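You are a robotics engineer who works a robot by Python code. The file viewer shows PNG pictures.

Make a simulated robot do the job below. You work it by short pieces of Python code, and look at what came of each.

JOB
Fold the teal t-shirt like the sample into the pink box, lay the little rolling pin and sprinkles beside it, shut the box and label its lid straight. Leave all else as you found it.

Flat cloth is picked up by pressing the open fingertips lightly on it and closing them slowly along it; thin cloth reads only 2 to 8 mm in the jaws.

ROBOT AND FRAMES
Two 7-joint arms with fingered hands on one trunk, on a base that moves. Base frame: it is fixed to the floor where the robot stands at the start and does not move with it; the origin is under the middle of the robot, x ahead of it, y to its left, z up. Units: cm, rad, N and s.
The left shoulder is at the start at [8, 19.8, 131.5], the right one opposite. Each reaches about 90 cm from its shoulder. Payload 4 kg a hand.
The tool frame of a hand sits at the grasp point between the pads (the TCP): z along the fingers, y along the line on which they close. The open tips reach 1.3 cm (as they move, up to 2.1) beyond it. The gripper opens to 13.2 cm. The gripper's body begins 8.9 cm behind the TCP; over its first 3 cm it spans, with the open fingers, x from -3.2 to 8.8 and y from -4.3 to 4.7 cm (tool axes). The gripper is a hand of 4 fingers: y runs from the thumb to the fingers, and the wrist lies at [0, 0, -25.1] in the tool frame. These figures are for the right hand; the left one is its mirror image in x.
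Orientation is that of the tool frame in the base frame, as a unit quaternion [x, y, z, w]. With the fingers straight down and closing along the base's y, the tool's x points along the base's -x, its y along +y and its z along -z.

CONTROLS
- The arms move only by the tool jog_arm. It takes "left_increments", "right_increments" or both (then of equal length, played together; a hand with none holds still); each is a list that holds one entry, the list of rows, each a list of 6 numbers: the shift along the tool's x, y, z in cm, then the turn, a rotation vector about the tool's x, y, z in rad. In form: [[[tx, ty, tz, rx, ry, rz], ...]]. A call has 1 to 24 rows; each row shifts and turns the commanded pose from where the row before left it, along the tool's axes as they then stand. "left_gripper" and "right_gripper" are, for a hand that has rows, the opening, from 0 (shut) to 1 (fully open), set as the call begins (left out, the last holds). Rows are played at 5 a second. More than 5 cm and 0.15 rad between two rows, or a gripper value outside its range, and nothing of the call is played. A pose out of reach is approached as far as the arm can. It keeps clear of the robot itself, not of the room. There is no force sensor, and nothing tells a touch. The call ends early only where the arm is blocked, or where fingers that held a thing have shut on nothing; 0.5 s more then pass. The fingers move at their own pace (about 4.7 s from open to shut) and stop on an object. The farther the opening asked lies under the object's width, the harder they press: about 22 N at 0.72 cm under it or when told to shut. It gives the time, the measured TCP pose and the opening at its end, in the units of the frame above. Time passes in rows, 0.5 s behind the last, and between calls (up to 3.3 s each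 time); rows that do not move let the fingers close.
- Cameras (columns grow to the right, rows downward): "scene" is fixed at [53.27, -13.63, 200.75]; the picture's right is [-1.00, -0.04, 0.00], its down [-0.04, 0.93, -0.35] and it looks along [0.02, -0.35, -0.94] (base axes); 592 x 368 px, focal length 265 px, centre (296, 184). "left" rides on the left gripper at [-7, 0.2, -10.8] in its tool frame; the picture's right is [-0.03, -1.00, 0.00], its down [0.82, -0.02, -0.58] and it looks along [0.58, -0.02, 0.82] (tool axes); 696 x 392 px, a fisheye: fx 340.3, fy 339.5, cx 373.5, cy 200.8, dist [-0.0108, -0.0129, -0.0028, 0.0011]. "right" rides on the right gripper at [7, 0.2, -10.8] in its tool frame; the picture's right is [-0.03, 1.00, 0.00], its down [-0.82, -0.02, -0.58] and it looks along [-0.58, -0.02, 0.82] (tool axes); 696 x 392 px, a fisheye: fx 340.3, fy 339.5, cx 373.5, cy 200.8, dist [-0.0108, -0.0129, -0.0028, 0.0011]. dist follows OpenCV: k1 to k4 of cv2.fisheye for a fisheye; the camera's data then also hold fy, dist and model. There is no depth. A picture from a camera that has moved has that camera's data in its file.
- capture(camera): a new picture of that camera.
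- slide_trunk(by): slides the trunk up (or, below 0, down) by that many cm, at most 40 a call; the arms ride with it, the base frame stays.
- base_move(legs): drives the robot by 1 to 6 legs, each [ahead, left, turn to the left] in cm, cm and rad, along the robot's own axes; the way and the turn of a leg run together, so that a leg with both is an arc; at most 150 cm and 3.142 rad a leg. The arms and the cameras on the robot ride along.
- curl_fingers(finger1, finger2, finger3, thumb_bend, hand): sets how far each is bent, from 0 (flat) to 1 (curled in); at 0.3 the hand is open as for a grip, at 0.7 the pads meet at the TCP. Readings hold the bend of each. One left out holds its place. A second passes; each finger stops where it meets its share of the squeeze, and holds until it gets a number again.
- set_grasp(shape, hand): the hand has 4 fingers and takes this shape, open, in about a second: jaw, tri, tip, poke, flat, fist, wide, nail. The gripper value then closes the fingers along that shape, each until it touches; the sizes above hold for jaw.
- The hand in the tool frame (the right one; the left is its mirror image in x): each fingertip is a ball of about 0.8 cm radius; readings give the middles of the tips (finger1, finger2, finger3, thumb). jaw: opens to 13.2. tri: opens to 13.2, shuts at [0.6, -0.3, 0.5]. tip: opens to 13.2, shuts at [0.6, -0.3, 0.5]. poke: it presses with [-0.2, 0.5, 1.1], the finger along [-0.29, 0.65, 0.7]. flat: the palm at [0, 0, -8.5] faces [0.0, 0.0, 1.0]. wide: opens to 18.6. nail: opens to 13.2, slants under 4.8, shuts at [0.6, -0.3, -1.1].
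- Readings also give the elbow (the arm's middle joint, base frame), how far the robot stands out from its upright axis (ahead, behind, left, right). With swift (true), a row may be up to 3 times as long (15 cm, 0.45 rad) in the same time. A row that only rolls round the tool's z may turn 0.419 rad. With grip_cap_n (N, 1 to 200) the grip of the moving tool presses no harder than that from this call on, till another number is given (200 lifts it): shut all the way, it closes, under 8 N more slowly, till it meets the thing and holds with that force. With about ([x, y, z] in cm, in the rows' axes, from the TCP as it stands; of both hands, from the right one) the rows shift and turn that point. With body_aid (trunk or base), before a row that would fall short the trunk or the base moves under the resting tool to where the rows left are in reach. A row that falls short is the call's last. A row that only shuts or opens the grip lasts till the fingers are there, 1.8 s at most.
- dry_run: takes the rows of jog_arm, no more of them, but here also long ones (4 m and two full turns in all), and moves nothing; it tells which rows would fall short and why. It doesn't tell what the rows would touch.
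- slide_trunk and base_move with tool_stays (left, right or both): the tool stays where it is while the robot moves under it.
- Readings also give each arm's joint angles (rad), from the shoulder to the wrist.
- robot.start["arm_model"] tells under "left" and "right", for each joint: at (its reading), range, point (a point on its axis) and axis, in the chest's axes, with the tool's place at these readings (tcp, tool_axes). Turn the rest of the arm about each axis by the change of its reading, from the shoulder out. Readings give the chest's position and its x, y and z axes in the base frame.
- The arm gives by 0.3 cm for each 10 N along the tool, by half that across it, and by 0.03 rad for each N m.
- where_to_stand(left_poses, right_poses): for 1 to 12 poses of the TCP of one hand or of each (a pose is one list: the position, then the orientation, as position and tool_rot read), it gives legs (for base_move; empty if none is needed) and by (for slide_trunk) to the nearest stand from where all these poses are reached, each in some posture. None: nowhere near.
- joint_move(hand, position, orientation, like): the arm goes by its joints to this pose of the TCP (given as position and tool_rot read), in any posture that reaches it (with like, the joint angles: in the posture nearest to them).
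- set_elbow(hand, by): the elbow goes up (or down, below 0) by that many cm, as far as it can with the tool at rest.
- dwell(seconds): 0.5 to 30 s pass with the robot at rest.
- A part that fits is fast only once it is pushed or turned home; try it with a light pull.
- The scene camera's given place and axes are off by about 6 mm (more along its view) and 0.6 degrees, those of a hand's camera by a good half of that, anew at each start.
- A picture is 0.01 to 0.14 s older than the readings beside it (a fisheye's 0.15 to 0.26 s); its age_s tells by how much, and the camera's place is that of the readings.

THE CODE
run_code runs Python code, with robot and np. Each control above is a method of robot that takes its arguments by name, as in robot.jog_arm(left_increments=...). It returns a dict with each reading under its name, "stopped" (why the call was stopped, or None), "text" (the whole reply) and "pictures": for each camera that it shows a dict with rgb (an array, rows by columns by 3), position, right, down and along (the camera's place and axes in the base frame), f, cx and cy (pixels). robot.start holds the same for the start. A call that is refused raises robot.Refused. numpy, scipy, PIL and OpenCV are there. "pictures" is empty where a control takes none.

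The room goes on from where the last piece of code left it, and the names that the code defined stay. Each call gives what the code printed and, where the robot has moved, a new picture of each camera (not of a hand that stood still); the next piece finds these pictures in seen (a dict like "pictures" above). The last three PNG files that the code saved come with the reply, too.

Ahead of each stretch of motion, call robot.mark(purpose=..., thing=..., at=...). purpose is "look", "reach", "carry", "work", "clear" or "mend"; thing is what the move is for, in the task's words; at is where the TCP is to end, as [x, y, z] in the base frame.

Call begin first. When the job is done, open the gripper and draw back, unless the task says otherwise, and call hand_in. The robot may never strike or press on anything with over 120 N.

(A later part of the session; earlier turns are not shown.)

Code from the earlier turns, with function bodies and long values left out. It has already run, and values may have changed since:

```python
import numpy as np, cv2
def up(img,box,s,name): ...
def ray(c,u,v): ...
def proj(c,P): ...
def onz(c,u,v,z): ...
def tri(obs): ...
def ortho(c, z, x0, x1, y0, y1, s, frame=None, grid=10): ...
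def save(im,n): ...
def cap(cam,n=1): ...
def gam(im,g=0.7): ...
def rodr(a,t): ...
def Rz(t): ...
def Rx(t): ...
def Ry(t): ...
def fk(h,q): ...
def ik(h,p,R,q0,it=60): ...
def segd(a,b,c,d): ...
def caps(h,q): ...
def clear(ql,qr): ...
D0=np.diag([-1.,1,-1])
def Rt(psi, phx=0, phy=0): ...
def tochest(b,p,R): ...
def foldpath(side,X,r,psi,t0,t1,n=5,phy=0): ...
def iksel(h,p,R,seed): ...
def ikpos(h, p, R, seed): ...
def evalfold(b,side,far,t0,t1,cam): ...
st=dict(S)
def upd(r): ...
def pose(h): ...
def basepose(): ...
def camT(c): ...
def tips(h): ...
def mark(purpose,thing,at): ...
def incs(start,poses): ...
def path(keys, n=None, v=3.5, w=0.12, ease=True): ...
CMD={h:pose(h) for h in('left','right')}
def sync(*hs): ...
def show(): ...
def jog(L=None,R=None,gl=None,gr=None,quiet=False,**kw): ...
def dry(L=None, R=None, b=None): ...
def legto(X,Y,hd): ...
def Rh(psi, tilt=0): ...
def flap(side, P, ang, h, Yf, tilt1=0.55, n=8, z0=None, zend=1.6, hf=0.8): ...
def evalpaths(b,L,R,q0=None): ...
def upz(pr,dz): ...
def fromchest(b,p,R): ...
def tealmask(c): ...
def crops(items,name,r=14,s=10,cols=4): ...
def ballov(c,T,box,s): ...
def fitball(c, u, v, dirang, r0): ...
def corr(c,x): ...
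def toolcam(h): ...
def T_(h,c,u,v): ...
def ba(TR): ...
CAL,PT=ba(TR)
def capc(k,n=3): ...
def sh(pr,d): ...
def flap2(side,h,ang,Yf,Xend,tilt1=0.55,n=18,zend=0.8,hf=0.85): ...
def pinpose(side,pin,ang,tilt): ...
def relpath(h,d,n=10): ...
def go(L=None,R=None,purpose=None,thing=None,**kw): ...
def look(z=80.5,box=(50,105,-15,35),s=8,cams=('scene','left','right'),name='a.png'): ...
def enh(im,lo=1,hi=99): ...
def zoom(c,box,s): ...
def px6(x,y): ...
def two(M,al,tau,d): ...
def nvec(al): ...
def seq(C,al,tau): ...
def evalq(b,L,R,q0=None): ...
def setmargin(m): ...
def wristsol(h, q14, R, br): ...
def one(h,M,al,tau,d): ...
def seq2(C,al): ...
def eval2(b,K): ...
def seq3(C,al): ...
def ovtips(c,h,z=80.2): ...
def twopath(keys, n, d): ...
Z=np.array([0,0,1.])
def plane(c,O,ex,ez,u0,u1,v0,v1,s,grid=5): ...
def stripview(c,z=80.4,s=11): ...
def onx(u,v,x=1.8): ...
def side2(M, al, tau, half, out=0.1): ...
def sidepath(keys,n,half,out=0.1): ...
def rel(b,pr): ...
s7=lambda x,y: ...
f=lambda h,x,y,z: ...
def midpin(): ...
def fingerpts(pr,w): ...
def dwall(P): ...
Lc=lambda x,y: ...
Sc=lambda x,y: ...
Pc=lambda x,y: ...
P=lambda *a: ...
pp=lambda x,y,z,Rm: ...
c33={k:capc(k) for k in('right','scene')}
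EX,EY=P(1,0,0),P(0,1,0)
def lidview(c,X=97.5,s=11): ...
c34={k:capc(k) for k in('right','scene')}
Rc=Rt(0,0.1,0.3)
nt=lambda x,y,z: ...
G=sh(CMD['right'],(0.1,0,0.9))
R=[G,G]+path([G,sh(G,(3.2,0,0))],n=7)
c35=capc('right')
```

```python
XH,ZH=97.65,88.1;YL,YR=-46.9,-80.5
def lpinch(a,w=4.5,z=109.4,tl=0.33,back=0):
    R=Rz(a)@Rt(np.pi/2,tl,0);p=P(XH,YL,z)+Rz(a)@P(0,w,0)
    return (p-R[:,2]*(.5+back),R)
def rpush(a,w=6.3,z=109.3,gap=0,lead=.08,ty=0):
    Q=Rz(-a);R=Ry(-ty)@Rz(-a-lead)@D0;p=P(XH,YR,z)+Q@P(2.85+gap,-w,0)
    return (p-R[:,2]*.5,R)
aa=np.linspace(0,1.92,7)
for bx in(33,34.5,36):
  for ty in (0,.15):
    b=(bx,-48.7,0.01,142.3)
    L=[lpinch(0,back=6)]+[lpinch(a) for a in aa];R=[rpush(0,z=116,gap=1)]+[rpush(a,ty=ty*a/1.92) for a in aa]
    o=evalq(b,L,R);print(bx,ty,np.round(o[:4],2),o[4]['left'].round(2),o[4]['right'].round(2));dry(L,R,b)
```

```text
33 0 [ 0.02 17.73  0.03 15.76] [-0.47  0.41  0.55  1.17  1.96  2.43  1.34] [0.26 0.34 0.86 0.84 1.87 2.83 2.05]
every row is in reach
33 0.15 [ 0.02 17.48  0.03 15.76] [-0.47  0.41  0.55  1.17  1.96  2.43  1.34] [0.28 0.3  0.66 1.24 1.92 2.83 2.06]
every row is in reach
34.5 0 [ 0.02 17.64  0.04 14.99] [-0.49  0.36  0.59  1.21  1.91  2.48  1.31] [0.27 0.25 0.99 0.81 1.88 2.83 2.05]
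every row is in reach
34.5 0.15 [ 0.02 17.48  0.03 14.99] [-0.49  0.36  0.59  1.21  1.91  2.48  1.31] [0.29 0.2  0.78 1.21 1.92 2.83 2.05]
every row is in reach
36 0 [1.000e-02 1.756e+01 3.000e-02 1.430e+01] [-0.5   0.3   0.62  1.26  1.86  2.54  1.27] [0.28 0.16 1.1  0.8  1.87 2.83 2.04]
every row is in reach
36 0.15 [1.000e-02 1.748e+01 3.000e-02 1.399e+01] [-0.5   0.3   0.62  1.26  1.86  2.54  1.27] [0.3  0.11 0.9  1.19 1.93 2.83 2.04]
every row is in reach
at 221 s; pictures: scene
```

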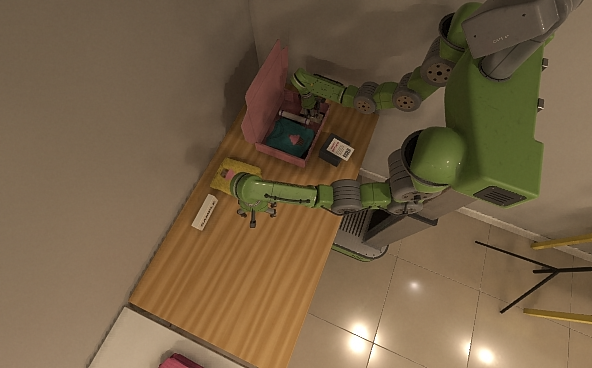

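```python
sync('left');G=CMD['right']
lp=lpinch(0,back=8)
L=path([CMD['left'],(P(86,-26,114),Rt(np.pi/2+.2,.15,0)),sh(lp,(-4.7,1,0))],n=18)
R=path([G,(P(78.5,-75.5,93),Rt(0,.05,.15)),(P(84,-83,106),Rt(0,0,-.1)),(P(88,-86.3,116),Rt(0,0,-.15))],n=18)
r=go(L,R,'reach','pink box',gl=4/13.2,gr=0)
if r:
    mark('reach','pink box',pose('right')[0]+[4.7,0,0])
    r=upd(robot.base_move(legs=[[4.7,0,0]]));sync();show();print(st['stands out'])
    c36={k:capc(k) for k in('left','right','scene')}
```

```text
every row is in reach
left [ 92.98 -38.69 117.36] err [ 0.03 -0.05 -0.08] [-0.002  0.003  0.004] open 3.94 q [-0.04  0.58  1.    0.42  2.46  2.57 -0.86]
right [ 87.9  -86.38 116.09] err [-0.1  -0.08  0.09] [-0.001 -0.001 -0.007] open 0.06 q [ 0.38  0.32  1.04  0.83  1.95  2.81 -0.01]
t 228.9 base [ 2.926e+01 -4.869e+01  1.000e-02  1.423e+02] stopped None
left [ 98.2  -38.66 117.08] err [0. 0. 0.] [0. 0. 0.] open 3.97 q [-0.04  0.59  1.    0.41  2.46  2.57 -0.87]
right [ 93.11 -86.3  115.87] err [0. 0. 0.] [0. 0. 0.] open 0.06 q [ 0.38  0.32  1.03  0.84  1.96  2.81 -0.01]
t 230.5 base [ 3.4370e+01 -4.8440e+01  1.0000e-02  1.4228e+02] stopped None
[71.0, 28.0, 28.0, 44.0]
at 231 s; pictures: scene, right, left
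```

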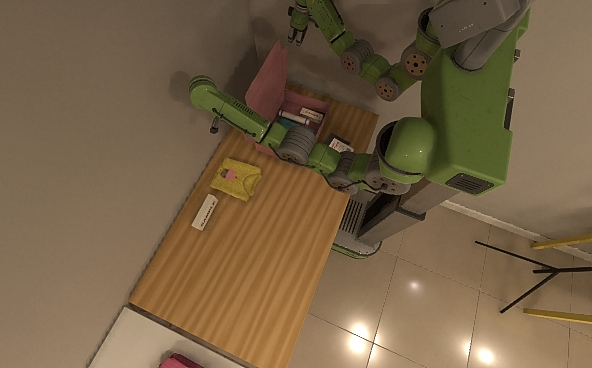

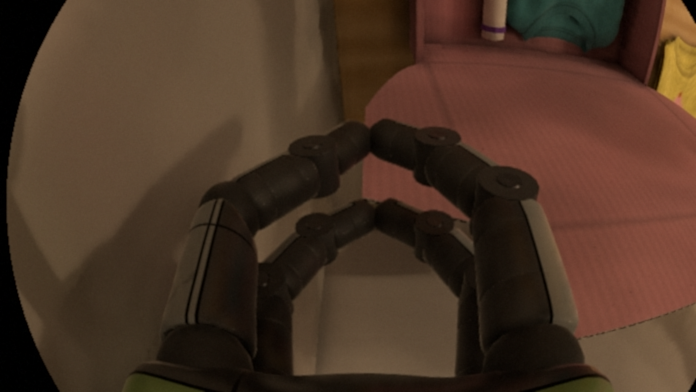

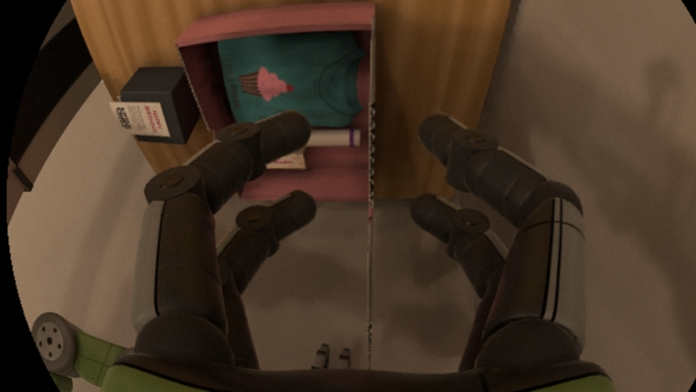

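```python
import inspect
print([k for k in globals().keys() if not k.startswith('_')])
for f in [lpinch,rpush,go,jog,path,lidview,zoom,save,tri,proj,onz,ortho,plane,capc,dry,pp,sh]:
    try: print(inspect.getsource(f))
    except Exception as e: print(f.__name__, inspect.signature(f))
from PIL import Image
for k in ['left','right','scene']:
    Image.fromarray(c36[k]['rgb']).resize((c36[k]['rgb'].shape[1]*2,c36[k]['rgb'].shape[0]*2),Image.LANCZOS).save(f'/tmp/v_{k}.png')
```

```text
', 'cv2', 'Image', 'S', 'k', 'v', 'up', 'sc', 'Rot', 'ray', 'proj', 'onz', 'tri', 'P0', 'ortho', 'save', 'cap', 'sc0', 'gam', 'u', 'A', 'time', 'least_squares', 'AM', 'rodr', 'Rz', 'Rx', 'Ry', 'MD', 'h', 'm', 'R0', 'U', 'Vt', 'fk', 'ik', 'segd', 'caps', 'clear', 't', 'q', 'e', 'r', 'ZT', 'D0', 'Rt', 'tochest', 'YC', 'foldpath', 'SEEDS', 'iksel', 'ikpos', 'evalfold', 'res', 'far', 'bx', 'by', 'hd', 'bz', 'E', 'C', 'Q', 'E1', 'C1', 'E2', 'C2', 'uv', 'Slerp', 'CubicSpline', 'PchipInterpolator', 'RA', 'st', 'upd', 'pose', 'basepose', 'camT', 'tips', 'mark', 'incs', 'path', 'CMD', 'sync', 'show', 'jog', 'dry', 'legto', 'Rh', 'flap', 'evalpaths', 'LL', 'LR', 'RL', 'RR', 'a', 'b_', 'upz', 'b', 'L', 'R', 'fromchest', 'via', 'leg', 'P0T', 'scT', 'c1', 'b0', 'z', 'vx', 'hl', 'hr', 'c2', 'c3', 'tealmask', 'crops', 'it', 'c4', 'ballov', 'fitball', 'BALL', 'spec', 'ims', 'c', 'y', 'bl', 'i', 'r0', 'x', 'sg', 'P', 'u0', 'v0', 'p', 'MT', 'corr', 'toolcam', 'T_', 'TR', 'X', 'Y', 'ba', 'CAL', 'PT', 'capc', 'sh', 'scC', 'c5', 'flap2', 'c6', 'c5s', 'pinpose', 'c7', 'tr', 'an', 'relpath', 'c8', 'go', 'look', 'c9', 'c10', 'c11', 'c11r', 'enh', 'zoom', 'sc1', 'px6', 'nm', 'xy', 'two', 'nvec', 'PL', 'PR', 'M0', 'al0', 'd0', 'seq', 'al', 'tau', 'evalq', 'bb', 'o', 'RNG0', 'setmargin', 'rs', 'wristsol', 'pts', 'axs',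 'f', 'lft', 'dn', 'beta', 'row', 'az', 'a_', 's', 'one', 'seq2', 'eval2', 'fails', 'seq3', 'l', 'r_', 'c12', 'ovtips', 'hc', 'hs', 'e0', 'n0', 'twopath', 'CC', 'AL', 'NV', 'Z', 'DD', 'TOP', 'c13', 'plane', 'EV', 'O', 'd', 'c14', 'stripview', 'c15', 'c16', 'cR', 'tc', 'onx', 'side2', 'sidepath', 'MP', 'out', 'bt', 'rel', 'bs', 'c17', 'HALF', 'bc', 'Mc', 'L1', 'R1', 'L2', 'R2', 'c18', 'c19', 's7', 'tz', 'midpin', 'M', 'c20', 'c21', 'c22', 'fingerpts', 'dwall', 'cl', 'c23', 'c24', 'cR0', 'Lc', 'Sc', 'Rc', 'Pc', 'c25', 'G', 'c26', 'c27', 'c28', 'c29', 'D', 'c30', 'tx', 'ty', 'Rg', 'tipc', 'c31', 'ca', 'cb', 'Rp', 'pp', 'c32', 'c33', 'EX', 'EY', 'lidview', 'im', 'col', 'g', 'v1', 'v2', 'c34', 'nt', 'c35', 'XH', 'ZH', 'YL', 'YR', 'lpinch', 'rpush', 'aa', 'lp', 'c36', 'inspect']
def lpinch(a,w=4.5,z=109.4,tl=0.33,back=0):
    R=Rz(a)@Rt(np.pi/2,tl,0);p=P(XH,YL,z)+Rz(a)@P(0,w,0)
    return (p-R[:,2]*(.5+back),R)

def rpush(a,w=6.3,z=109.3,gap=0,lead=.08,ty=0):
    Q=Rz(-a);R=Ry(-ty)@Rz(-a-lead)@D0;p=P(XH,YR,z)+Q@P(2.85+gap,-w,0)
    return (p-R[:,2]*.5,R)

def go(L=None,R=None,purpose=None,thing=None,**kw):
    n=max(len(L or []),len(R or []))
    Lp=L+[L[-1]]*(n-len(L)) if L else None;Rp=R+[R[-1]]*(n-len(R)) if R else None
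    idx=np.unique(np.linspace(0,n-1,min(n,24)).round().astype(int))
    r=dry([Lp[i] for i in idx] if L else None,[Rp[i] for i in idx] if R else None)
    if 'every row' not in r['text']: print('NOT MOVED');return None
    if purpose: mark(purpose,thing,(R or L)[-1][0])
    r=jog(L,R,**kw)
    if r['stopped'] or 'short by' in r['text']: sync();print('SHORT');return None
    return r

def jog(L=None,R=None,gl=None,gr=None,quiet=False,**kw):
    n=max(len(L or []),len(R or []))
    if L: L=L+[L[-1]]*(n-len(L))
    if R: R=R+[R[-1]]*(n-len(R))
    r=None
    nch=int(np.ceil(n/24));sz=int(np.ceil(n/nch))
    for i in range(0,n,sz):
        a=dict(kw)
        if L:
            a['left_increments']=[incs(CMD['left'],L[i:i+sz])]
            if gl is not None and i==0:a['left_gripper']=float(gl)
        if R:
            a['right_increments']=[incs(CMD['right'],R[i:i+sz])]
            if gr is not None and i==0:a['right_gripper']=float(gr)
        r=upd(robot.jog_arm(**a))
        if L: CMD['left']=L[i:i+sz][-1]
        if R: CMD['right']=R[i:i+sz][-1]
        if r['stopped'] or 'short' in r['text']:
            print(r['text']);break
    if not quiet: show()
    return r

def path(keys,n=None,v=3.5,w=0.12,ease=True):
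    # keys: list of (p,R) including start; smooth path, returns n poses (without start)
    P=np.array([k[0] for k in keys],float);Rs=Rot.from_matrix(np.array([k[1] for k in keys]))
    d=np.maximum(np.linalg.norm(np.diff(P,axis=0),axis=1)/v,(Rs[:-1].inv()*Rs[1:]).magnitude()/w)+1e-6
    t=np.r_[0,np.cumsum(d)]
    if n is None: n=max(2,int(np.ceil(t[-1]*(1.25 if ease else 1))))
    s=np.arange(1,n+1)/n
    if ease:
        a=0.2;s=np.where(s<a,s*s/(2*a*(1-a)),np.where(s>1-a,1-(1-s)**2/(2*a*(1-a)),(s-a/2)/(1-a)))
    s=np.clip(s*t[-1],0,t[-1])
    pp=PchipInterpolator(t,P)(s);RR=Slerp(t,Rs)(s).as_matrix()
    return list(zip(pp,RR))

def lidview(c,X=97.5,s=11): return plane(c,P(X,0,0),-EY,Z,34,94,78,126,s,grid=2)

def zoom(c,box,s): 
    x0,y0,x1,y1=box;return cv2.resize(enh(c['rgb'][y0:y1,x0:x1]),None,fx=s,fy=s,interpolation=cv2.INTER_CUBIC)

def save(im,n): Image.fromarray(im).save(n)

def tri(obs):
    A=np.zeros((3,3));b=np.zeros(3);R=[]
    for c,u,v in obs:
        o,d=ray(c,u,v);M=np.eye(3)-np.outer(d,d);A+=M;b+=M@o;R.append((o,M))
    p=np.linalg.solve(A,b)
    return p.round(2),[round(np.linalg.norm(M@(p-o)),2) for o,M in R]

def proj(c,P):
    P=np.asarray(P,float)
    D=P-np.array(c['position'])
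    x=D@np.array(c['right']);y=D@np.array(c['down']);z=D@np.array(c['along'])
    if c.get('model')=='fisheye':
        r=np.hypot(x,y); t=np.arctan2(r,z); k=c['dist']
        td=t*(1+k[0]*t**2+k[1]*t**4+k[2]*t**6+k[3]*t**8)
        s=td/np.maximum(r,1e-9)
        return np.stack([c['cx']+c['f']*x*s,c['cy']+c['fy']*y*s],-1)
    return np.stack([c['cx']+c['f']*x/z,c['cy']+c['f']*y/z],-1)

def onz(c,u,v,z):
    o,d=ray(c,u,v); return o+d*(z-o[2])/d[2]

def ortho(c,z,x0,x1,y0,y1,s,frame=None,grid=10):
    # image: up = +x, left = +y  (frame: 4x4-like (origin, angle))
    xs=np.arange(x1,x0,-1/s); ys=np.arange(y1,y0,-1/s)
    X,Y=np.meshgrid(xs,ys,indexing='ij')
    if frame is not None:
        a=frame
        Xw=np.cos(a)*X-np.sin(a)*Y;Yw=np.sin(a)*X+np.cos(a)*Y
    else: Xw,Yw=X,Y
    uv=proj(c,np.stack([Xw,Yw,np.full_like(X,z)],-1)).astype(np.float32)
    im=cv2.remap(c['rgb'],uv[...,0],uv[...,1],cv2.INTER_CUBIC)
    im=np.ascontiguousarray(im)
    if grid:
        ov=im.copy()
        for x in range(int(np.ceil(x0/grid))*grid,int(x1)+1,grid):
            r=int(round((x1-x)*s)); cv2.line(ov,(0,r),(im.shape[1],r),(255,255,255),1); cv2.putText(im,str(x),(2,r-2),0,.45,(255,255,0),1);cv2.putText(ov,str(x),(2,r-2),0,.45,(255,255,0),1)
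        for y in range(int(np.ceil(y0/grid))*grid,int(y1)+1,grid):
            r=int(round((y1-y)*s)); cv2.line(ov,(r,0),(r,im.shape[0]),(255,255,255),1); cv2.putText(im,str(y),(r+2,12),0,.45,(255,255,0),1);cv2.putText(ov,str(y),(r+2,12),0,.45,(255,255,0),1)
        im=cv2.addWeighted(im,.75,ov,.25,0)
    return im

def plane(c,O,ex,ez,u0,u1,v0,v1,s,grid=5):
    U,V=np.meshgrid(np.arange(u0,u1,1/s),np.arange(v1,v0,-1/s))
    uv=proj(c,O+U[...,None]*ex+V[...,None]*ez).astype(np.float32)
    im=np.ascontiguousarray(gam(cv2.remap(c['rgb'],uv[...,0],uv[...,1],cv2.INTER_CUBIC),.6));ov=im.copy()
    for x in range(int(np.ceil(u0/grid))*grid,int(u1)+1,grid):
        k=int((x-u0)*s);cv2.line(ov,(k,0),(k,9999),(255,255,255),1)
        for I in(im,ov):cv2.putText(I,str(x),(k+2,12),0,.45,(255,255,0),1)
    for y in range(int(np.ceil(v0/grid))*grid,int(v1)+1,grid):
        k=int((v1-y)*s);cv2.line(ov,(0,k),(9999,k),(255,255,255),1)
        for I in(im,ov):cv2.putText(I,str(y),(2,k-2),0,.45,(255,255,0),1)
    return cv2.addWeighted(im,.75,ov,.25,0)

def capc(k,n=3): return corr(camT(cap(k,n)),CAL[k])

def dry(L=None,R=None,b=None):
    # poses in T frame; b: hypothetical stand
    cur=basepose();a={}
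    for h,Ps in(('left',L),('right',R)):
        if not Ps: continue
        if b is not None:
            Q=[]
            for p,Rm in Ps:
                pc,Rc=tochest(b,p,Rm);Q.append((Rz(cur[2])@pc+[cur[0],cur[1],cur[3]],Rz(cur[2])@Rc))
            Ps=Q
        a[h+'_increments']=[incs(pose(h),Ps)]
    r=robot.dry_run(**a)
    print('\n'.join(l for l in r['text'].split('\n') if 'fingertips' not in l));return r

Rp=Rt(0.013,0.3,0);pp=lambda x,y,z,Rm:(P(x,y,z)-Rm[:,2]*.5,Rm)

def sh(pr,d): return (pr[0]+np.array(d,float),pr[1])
at 231 s; pictures: v_left.png, v_right.png, v_scene.png
```

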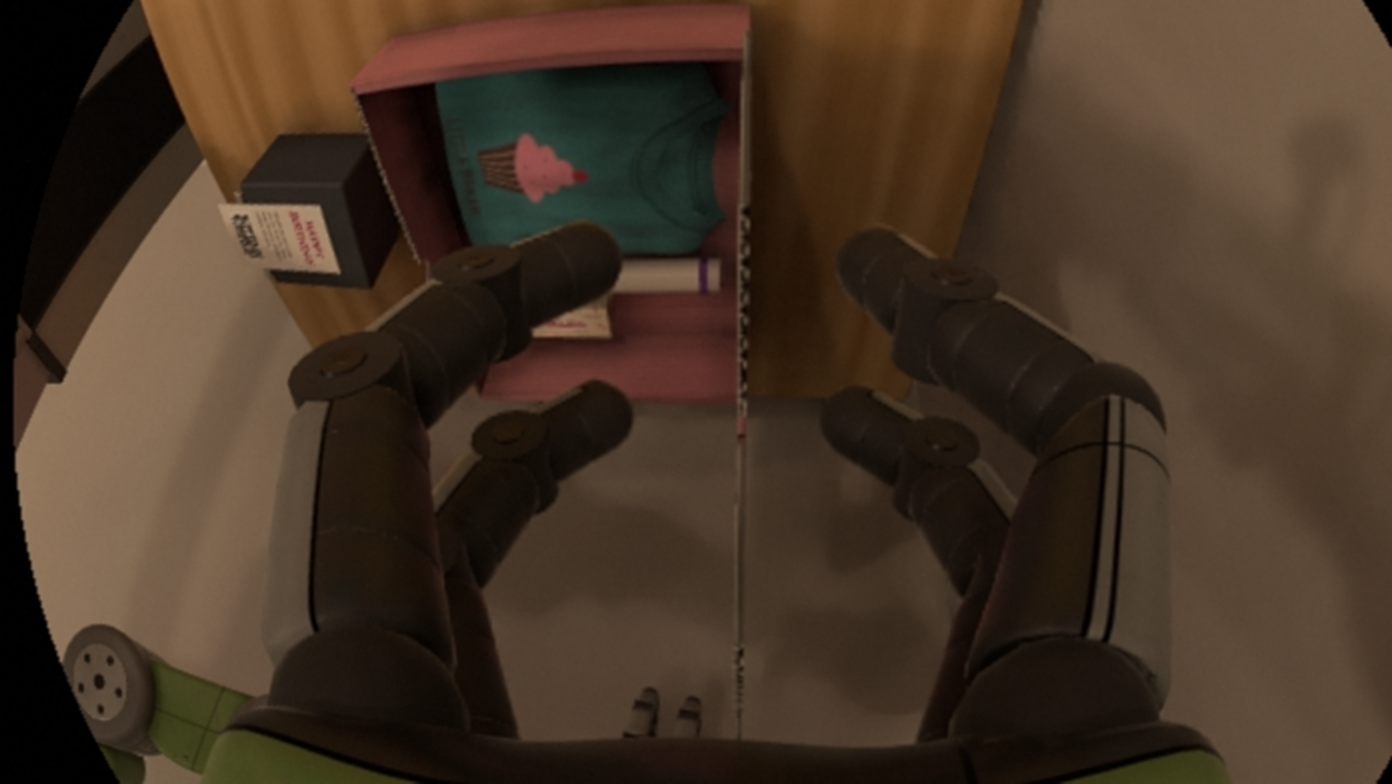

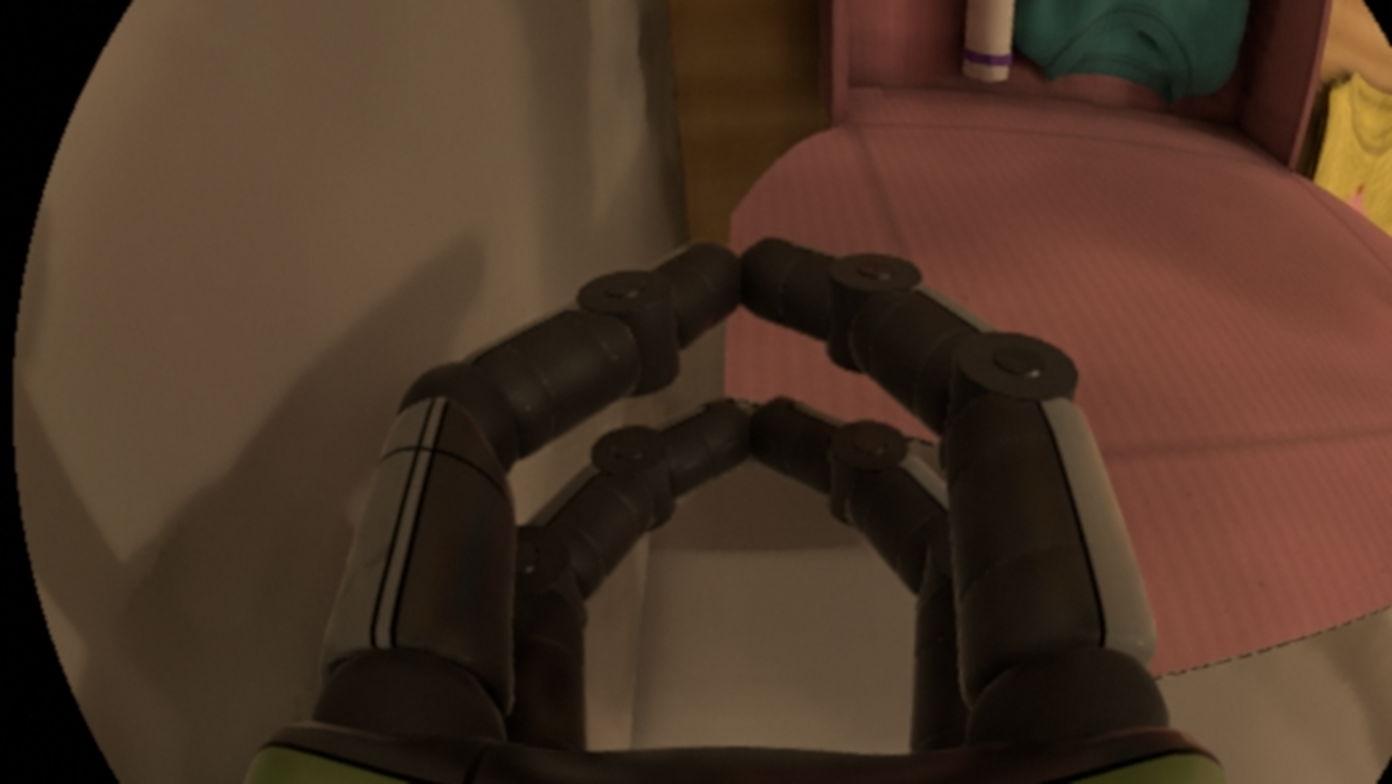

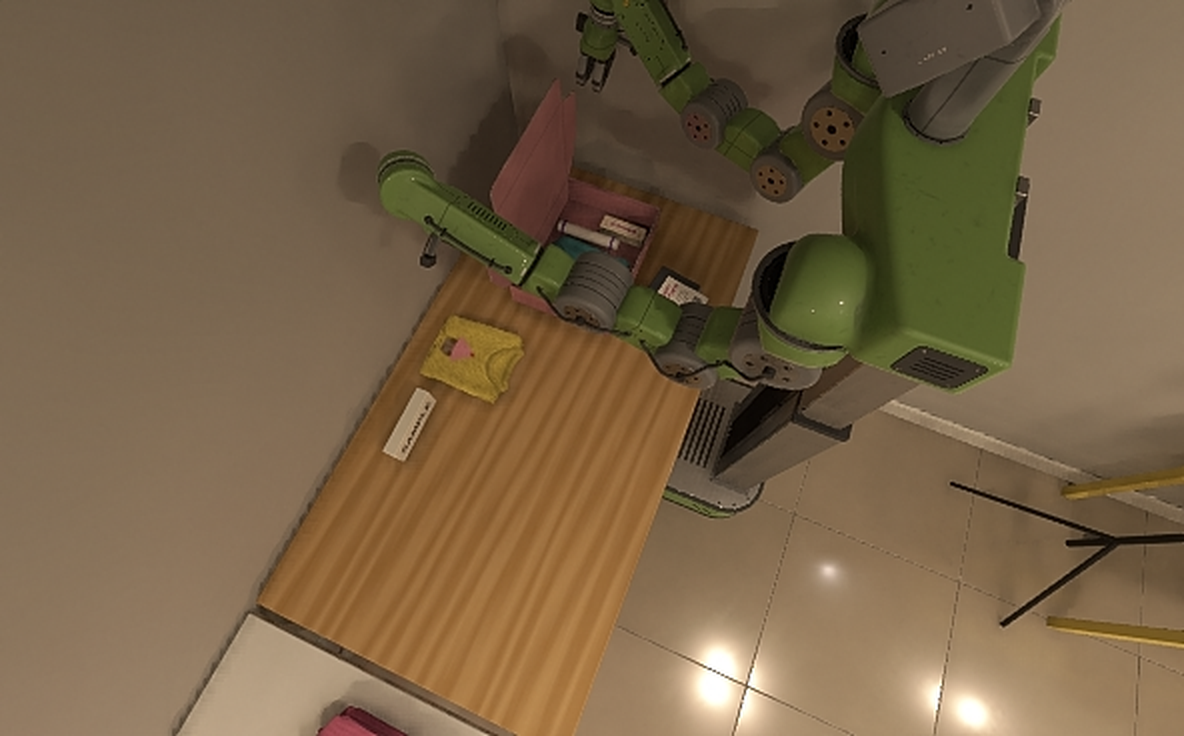

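```python
c=c36['left'];print(c['position'])
def ony(c,u,v,Y):
    o,d=ray(c,u,v);return o+d*(Y-o[1])/d[1]
for (u,v,Y) in [(747/2,60/2,-46.5),(745/2,210/2,-40),(744/2,300/2,-40),(743/2,400/2,-40),(741/2,440/2,-46.9),(740/2,650/2,-47.2),(740/2,730/2,-47.2)]:
    print(u,v,ony(c,u,v,Y).round(2))
print(c36['right']['position'])
save(plane(c36['right'],P(97.7,0,0),-EY,Z,60,92,84,124,22,grid=2),'/tmp/a.png')
save(zoom(c,(330,0,420,392),3),'/tmp/b.png')
show()
```

```text
[ 98.51413504 -28.52497253 125.50508904]
373.5 30.0 [ 98.46 -46.5   87.15]
372.5 105.0 [ 98.54 -40.   110.74]
372.0 150.0 [ 98.56 -40.   114.21]
371.5 200.0 [ 98.59 -40.   117.14]
370.5 220.0 [ 98.59 -46.9  113.7 ]
370.0 325.0 [ 98.67 -47.2  120.51]
370.0 365.0 [ 98.71 -47.2  122.83]
[ 84.14910128 -85.93435528 125.93718995]
left [ 98.2  -38.66 117.08] err [0. 0. 0.] [0. 0. 0.] open 3.97 q [-0.04  0.59  1.    0.41  2.46  2.57 -0.87]
right [ 93.11 -86.3  115.87] err [0. 0. 0.] [0. 0. 0.] open 0.06 q [ 0.38  0.32  1.03  0.84  1.96  2.81 -0.01]
t 230.5 base [ 3.4370e+01 -4.8440e+01  1.0000e-02  1.4228e+02] stopped None
at 231 s; pictures: a.png, b.png
```

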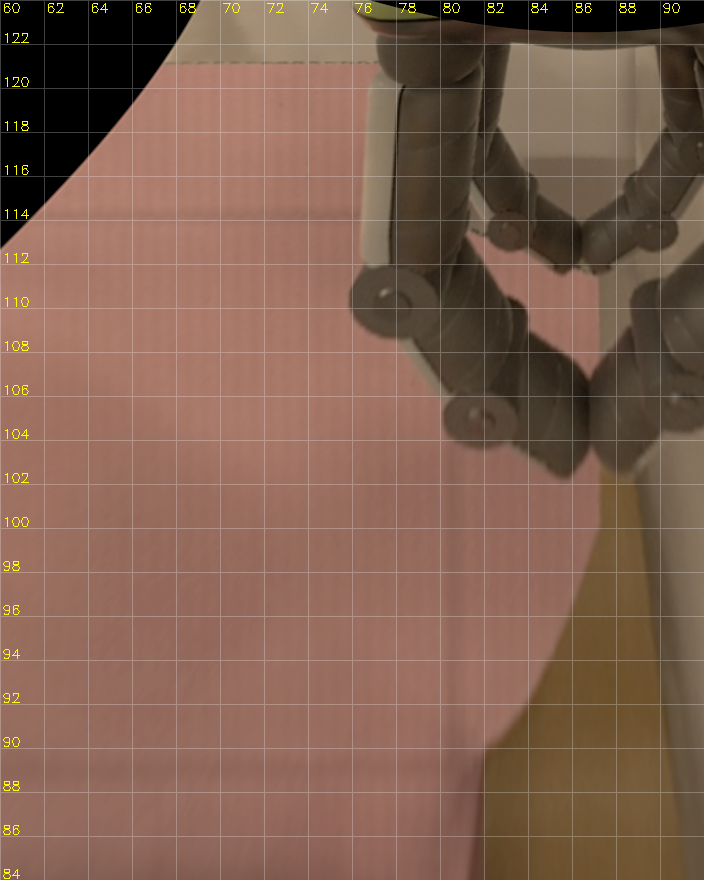

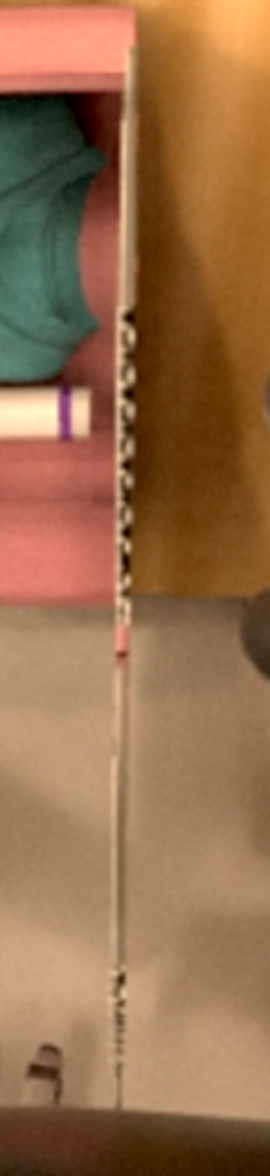

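```python
save(gam(ortho(c36['left'],88,48,104,-88,-40,18,grid=2),.6),'/tmp/a.png')
save(gam(ortho(c36['right'],88,84,104,-88,-40,18,grid=2),.6),'/tmp/b.png')
print(CAL)
```

```text
{'left': array([ 0.39860522,  0.3715517 , -0.25740564, -0.00050262,  0.00421862,
        0.00344808]), 'right': array([ 0.08801269,  0.05891447, -0.56330419,  0.00289154, -0.00667406,
        0.00276913]), 'scene': array([ 1.58811578e-01, -4.11038970e-02, -2.46898871e+00, -3.70140483e-03,
        5.74647455e-04, -8.94802262e-03])}
at 231 s; pictures: a.png, b.png
```

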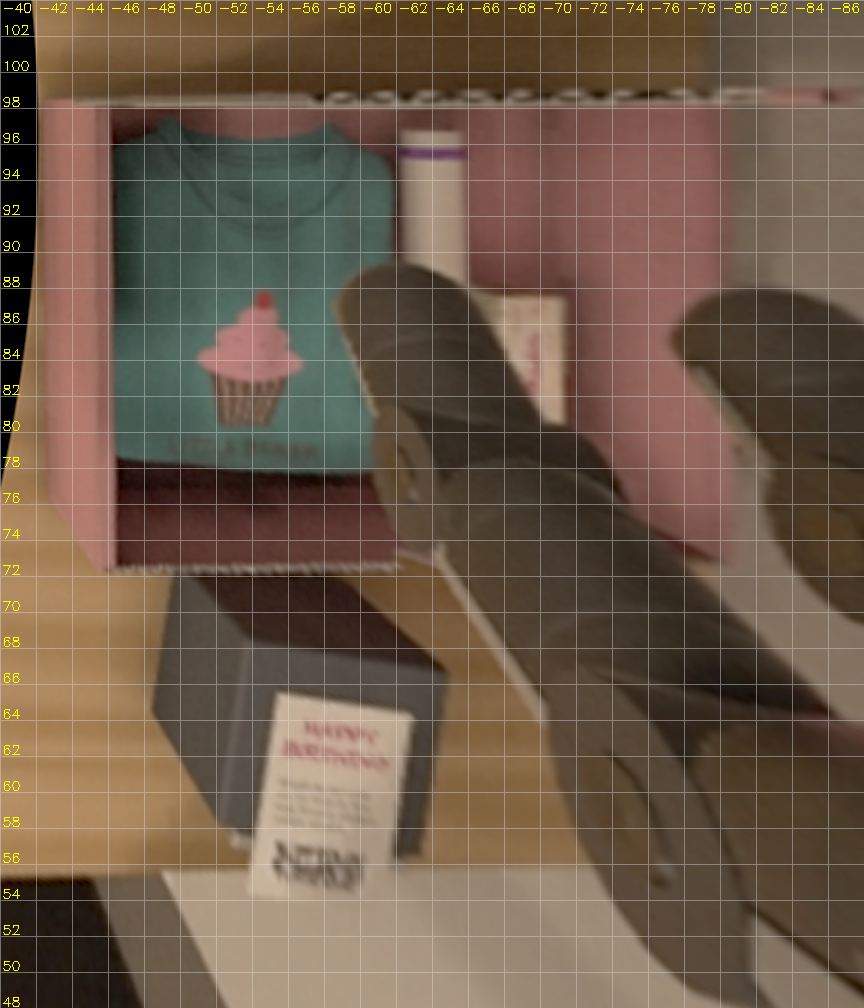

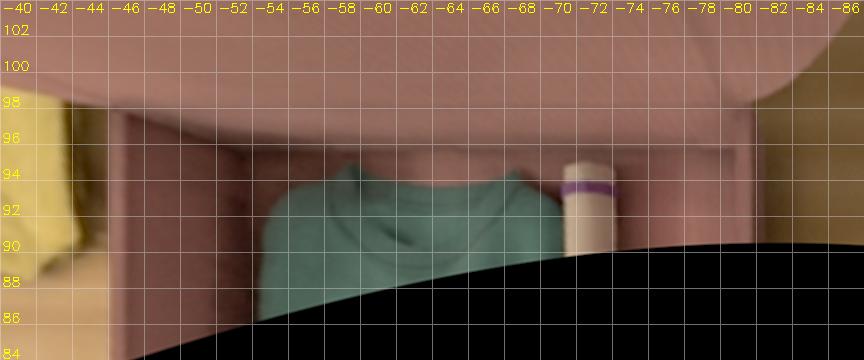

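```python
XHL=98.45;XHR=98.3;YL=-46.8;YR=-80.7;XH=98.4
def lpinch(a,w=4.5,z=109.4,tl=0.33,back=0):
    R=Rz(a)@Rt(np.pi/2,tl,0);p=P(XHL,YL,z)+Rz(a)@P(0,w,0)
    return (p-R[:,2]*(.5+back),R)
def rpush(a,w=6.3,z=109.3,gap=0,lead=.08,ty=0):
    Q=Rz(-a);R=Ry(-ty)@Rz(-a-lead)@D0;p=P(XHR,YR,z)+Q@P(2.85+gap,-w,0)
    return (p-R[:,2]*.5,R)
print(lpinch(0)[0],lpinch(1.57)[0],rpush(0)[0],rpush(1.57)[0])
L=path([CMD['left'],lpinch(0,back=4),lpinch(0)],9)
R=path([CMD['right'],rpush(0,z=115.8,gap=-1.5),rpush(0,z=114.5,gap=.9),rpush(0,gap=.6)],9)
for l,r_ in zip(L,R): print(l[0].round(1),r_[0].round(1))
r=dry(L,R)
```

```text
[ 98.45       -42.13797849 109.87302117] [ 93.78797996 -46.79628751 109.87302117] [101.15 -87.   109.8 ] [ 92.00227153 -83.55501595 109.8       ]
[ 98.2 -38.9 116.8] [ 93.7 -86.4 116. ]
[ 98.3 -39.4 116.1] [ 95.4 -86.7 116.2]
[ 98.4 -40.  115.2] [ 97.4 -86.9 116.3]
[ 98.4 -40.6 114.2] [ 99.3 -87.  116.3]
[ 98.4 -41.1 113.2] [101.5 -87.  115.7]
[ 98.4 -41.5 112.2] [102.  -87.  114.3]
[ 98.4 -41.8 111.1] [102.  -87.  112.5]
[ 98.4 -42.1 110.2] [101.8 -87.  110.5]
[ 98.4 -42.1 109.9] [101.8 -87.  109.8]
every row is in reach
at 231 s; pictures: scene
```

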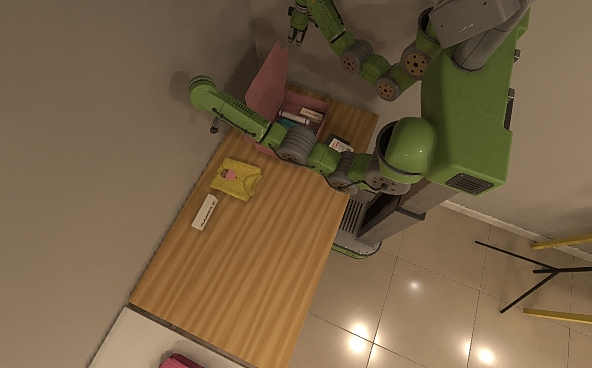

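```python
c=c36['right']
def onX(c,u,v,X):
    o,d=ray(c,u,v);return o+d*(X-o[0])/d[0]
save(zoom(c,(270,0,400,392),3),'/tmp/a.png')
for u,v in [(324,277),(316,370)]: print(onX(c,u,v,119.5).round(1),onX(c,u,v,122).round(1))
print(onz(c,335,10,80).round(1),onz(c,344,110,80).round(1))
```

```text
[119.5 -93.5 102.5] [122.  -94.1 100.8]
[119.5 -93.4 114.8] [122. -94. 114.]
[ 93.  -91.5  80. ] [108.7 -91.5  80. ]
at 231 s; pictures: a.png
```

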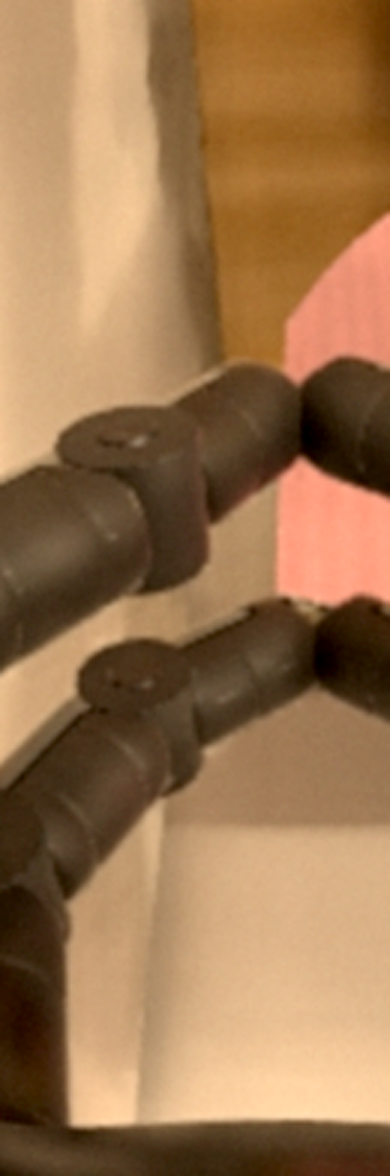

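```python
W=5.7
L=path([CMD['left'],lpinch(0,back=4),lpinch(0)],9)
R=path([CMD['right'],rpush(0,z=115.8,gap=-1.5,w=6.2),rpush(0,z=114.5,gap=.9,w=6.1),rpush(0,gap=.6,w=W)],9)
r=go(L,R,'reach','side flaps of the box lid',gl=0.13)
c37={k:capc(k) for k in('left','right')}
save(np.vstack([gam(c37['left']['rgb'],.6),gam(c37['right']['rgb'],.6)]),'/tmp/a.png')
```

```text
every row is in reach
left [ 97.98 -42.11 110.12] err [-0.47  0.03  0.25] [ 0.    -0.004  0.003] open 1.86 q [-0.1   0.52  0.85  0.53  2.62  2.33 -0.66]
right [101.4  -86.39 110.11] err [-0.35  0.01  0.31] [ 0.001 -0.008  0.001] open 0.13 q [0.31 0.95 0.31 0.59 2.29 2.33 0.49]
t 232.9 base [ 3.4330e+01 -4.8440e+01  1.0000e-02  1.4209e+02] stopped None
at 233 s; pictures: scene, right, left, a.png
```

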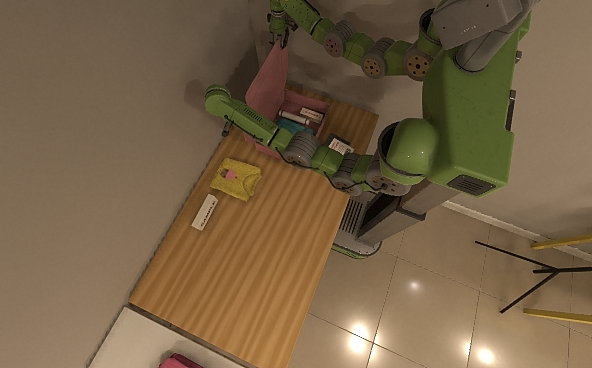

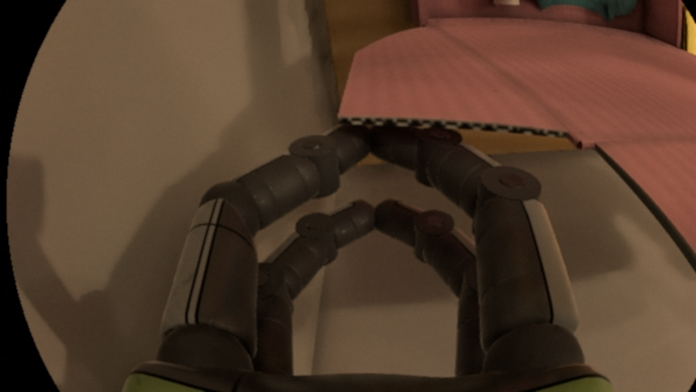

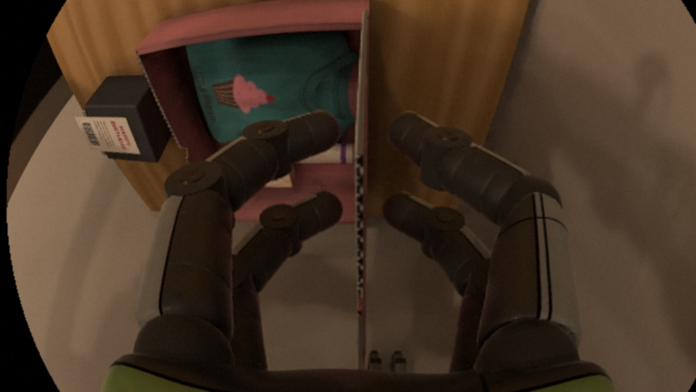

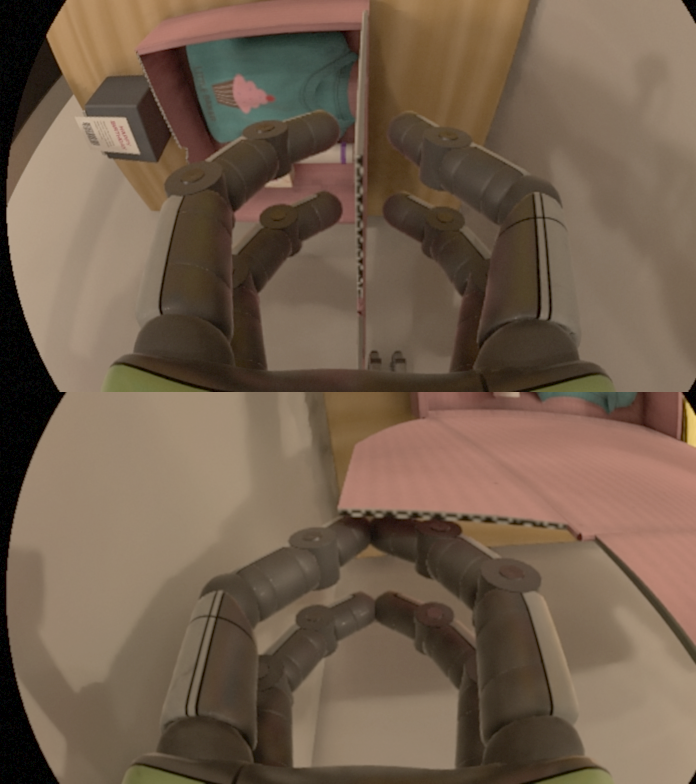

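```python
c=c37['left'];print(c['position'])
for (u,v,Y) in [(366,25,-46.5),(361,160,-40),(360,240,-43),(360,290,-46),(360,305,-46.9)]:
    print(u,v,ony(c,u,v,Y).round(2))
save(gam(ortho(c37['left'],88,48,104,-88,-40,16,grid=2),.6),'/tmp/a.png')
save(plane(c37['right'],P(97.8,0,0),-EY,Z,70,92,84,124,22,grid=2),'/tmp/b.png')
print(c37['right']['position'])
print(tri([(c36['right'],366,107),(c37['right'],357,53)]))
print(st.keys())
```

```text
[ 98.1108223  -31.94139976 118.50048716]
366 25 [ 97.84 -46.5   86.49]
361 160 [ 97.95 -40.   111.08]
360 240 [ 97.94 -43.   112.34]
360 290 [ 97.93 -46.   113.19]
360 305 [ 97.93 -46.9  113.6 ]
[ 94.00818872 -85.55873394 121.32206002]
(array([ 97.83, -87.12,  99.92]), [np.float64(0.05), np.float64(0.05)])
dict_keys(['stopped', 'text', 'time', 'left_position', 'left_tool_rot', 'left_opening', 'left_shape', 'left_bend', 'left_fingertips', 'left_joint angles', 'left_elbow', 'right_position', 'right_tool_rot', 'right_opening', 'right_shape', 'right_bend', 'right_fingertips', 'right_joint angles', 'right_elbow', 'trunk travel left (down, up)', 'robot x, y, heading', 'stands out', 'chest position', 'chest axes', 'pictures', 'arm_model', "left joints allow a turn about the tool's z of", "right joints allow a turn about the tool's z of", 'right hand out of reach, approached as far as the arm can', 'stopped in row 9 (right hand)'])
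at 233 s; pictures: a.png, b.png
```

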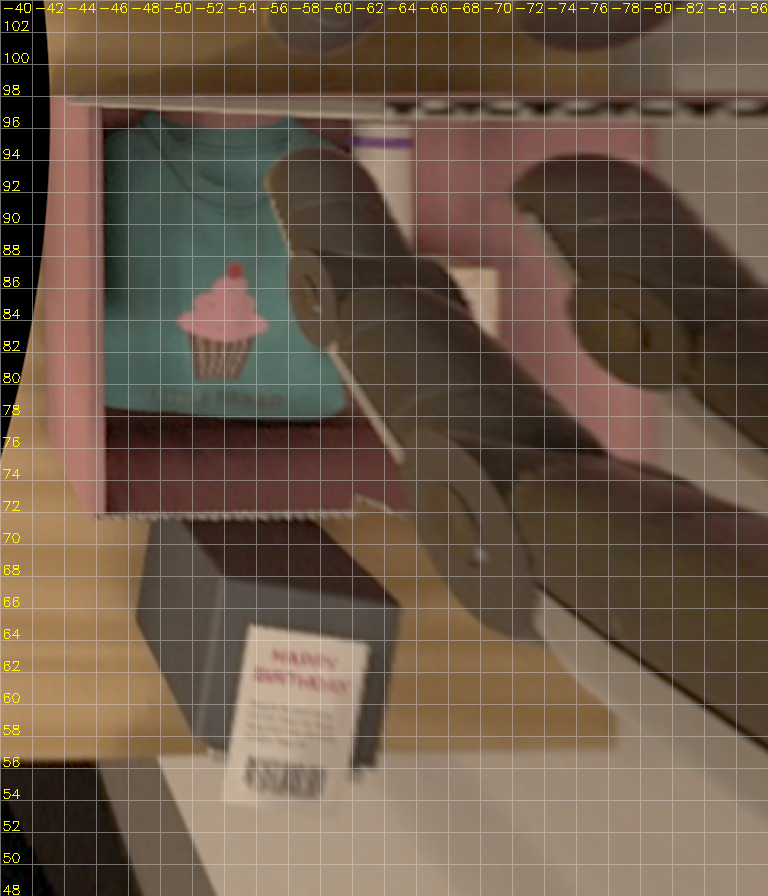

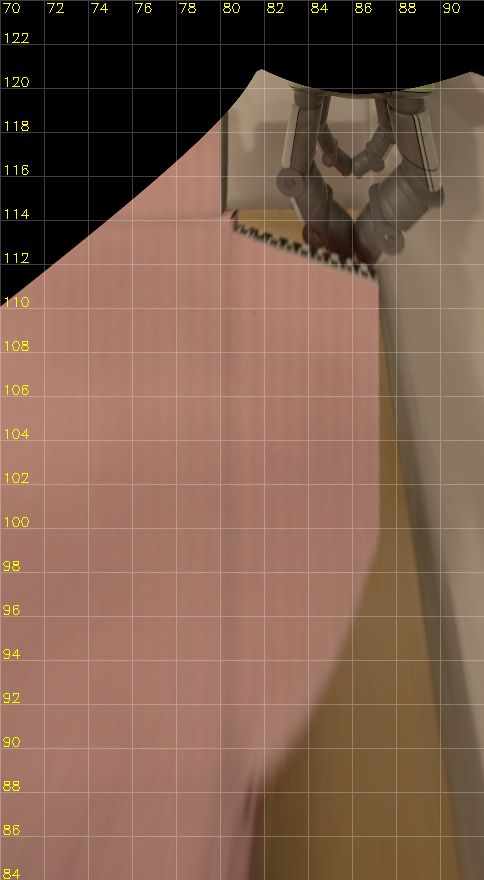

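```python
sync();XHL=97.95;XHR=97.95;YR=-80.5;YL=-46.8;XH=97.85;ZH=88.1
zl=CMD['left'][0][2]-0.47;zr=109.5
mark('reach','left side flap of the lid',lpinch(0,z=zl)[0])
r=jog([lpinch(0,z=zl)]*3,None,gl=0,grip_cap_n=10)
n=18;s=np.arange(1,n+1)/n;a_=0.15
s=np.where(s<a_,s*s/(2*a_*(1-a_)),np.where(s>1-a_,1-(1-s)**2/(2*a_*(1-a_)),(s-a_/2)/(1-a_)))
L=[lpinch(1.88*x,z=zl) for x in s];R=[rpush(1.92*x,w=W,z=zr,gap=.6*max(0,1-x*8)) for x in s]
r=dry(L,R)
```

```text
left [ 97.91 -42.18 110.2 ] err [-0.04 -0.04  0.08] [ 0.001 -0.004  0.004] open 0.0 q [-0.1   0.52  0.85  0.53  2.62  2.34 -0.66]
right [101.34 -86.4  110.09] err [-0.06 -0.01 -0.02] [0. 0. 0.] open 0.13 q [0.31 0.95 0.31 0.59 2.29 2.33 0.49]
t 233.9 base [ 3.4330e+01 -4.8440e+01  1.0000e-02  1.4209e+02] stopped None
every row is in reach
at 234 s; pictures: scene, left
```

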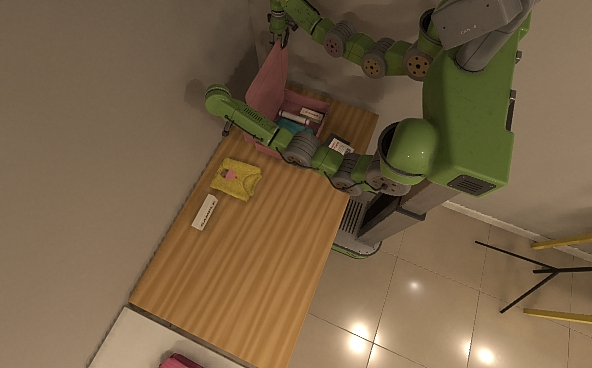

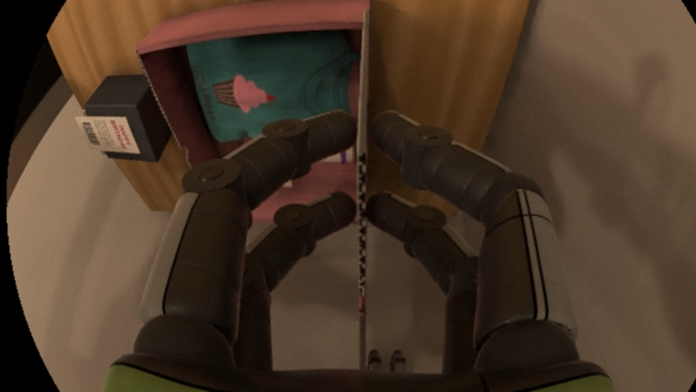

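```python
mark('work','side flaps of the lid',R[-1][0])
r=jog(L[:7],R[:7])
```

```text
left [ 94.97 -43.29 110.17] err [-0.   -0.07  0.05] [-0.003 -0.001 -0.006] open 0.13 q [-0.18  0.18  0.97  0.94  2.52  2.31  0.1 ]
right [ 96.35 -86.78 110.1 ] err [-0.05 -0.09  0.1 ] [-0.001  0.004  0.003] open 0.22 q [0.34 0.67 0.53 0.79 2.04 2.65 0.92]
t 236.5 base [ 3.4330e+01 -4.8440e+01  1.0000e-02  1.4209e+02] stopped None
at 237 s; pictures: scene, right, left
```

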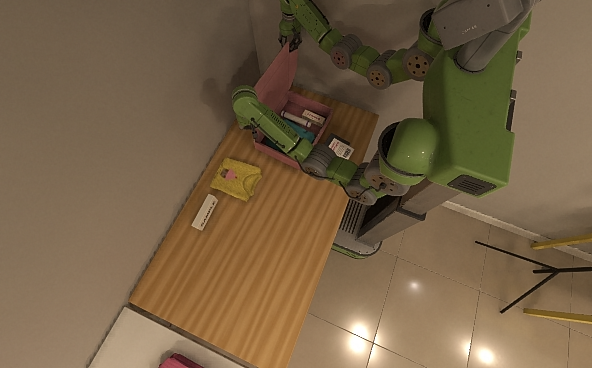

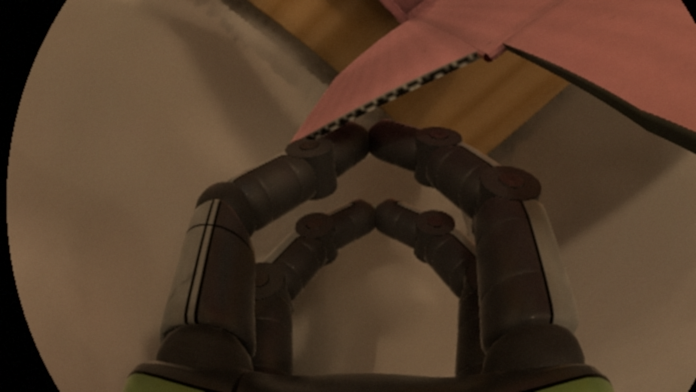

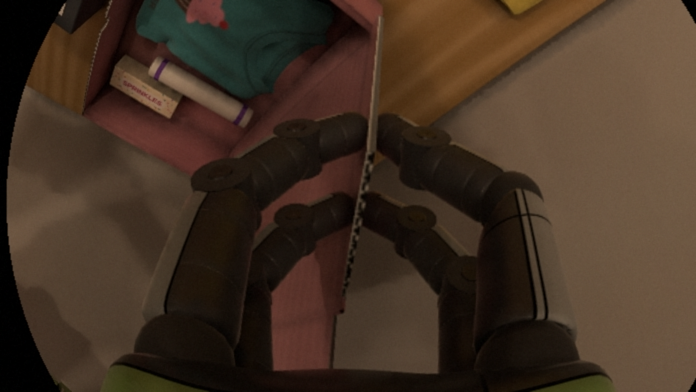

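```python
c38={k:capc(k) for k in('left','right','scene')}
def lidmodel(th,aL,aR,aF,dx=0,dy=0):
    # th lean from vertical toward robot; returns dict of polylines
    Rl=Ry(-th);O=P(XH+dx,dy,ZH);f=lambda v:O+Rl@np.array(v,float)
    prof=[(0,.9),(2.3,2.9),(4.4,6.2),(6.7,12),(6.7,23.0),(0.4,25.3),(0,25.3)]
    out={}
    out['lid']=[f((0,YL,0)),f((0,YL,25.8)),f((0,YR,25.8)),f((0,YR,0))]
    out['L']=[f((-w*np.sin(aL),YL+w*np.cos(aL),h)) for w,h in prof]
    out['R']=[f((-w*np.sin(aR),YR-w*np.cos(aR),h)) for w,h in prof]
    out['F']=[f((-w*np.sin(aF),y,25.8+w*np.cos(aF))) for w,y in[(0,YL-.3),(7.1,YL-.3),(7.1,YR+.3),(0,YR+.3)]]
    XF=71.75+dx
    out['rim']=[P(XH+dx,-45.8+dy,88),P(XF,-45.8+dy,88),P(XF,-81.5+dy,88),P(XH+dx,-81.5+dy,88)]
    return out
def ovl(c,m,s=2,g=.6):
    im=cv2.resize(gam(c['rgb'],g),None,fx=s,fy=s,interpolation=cv2.INTER_CUBIC)
    for k,pl in m.items():
        pl=np.array(pl);q=np.vstack([np.linspace(pl[i],pl[i+1],12) for i in range(len(pl)-1)])
        uv=(proj(c,q)+.5)*s-.5
        cv2.polylines(im,[uv.round().astype(np.int32)],False,{'lid':(255,255,0),'L':(0,255,0),'R':(0,255,255),'F':(255,255,255),'rim':(0,128,255)}[k],1,cv2.LINE_AA)
    return im
m=lidmodel(0,1.88*s[6],1.92*s[6],0);print(1.88*s[6])
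save(ovl(c38['left'],m),'/tmp/a.png');save(ovl(c38['right'],m),'/tmp/b.png')
```

```text
0.6942483660130719
at 237 s; pictures: a.png, b.png
```

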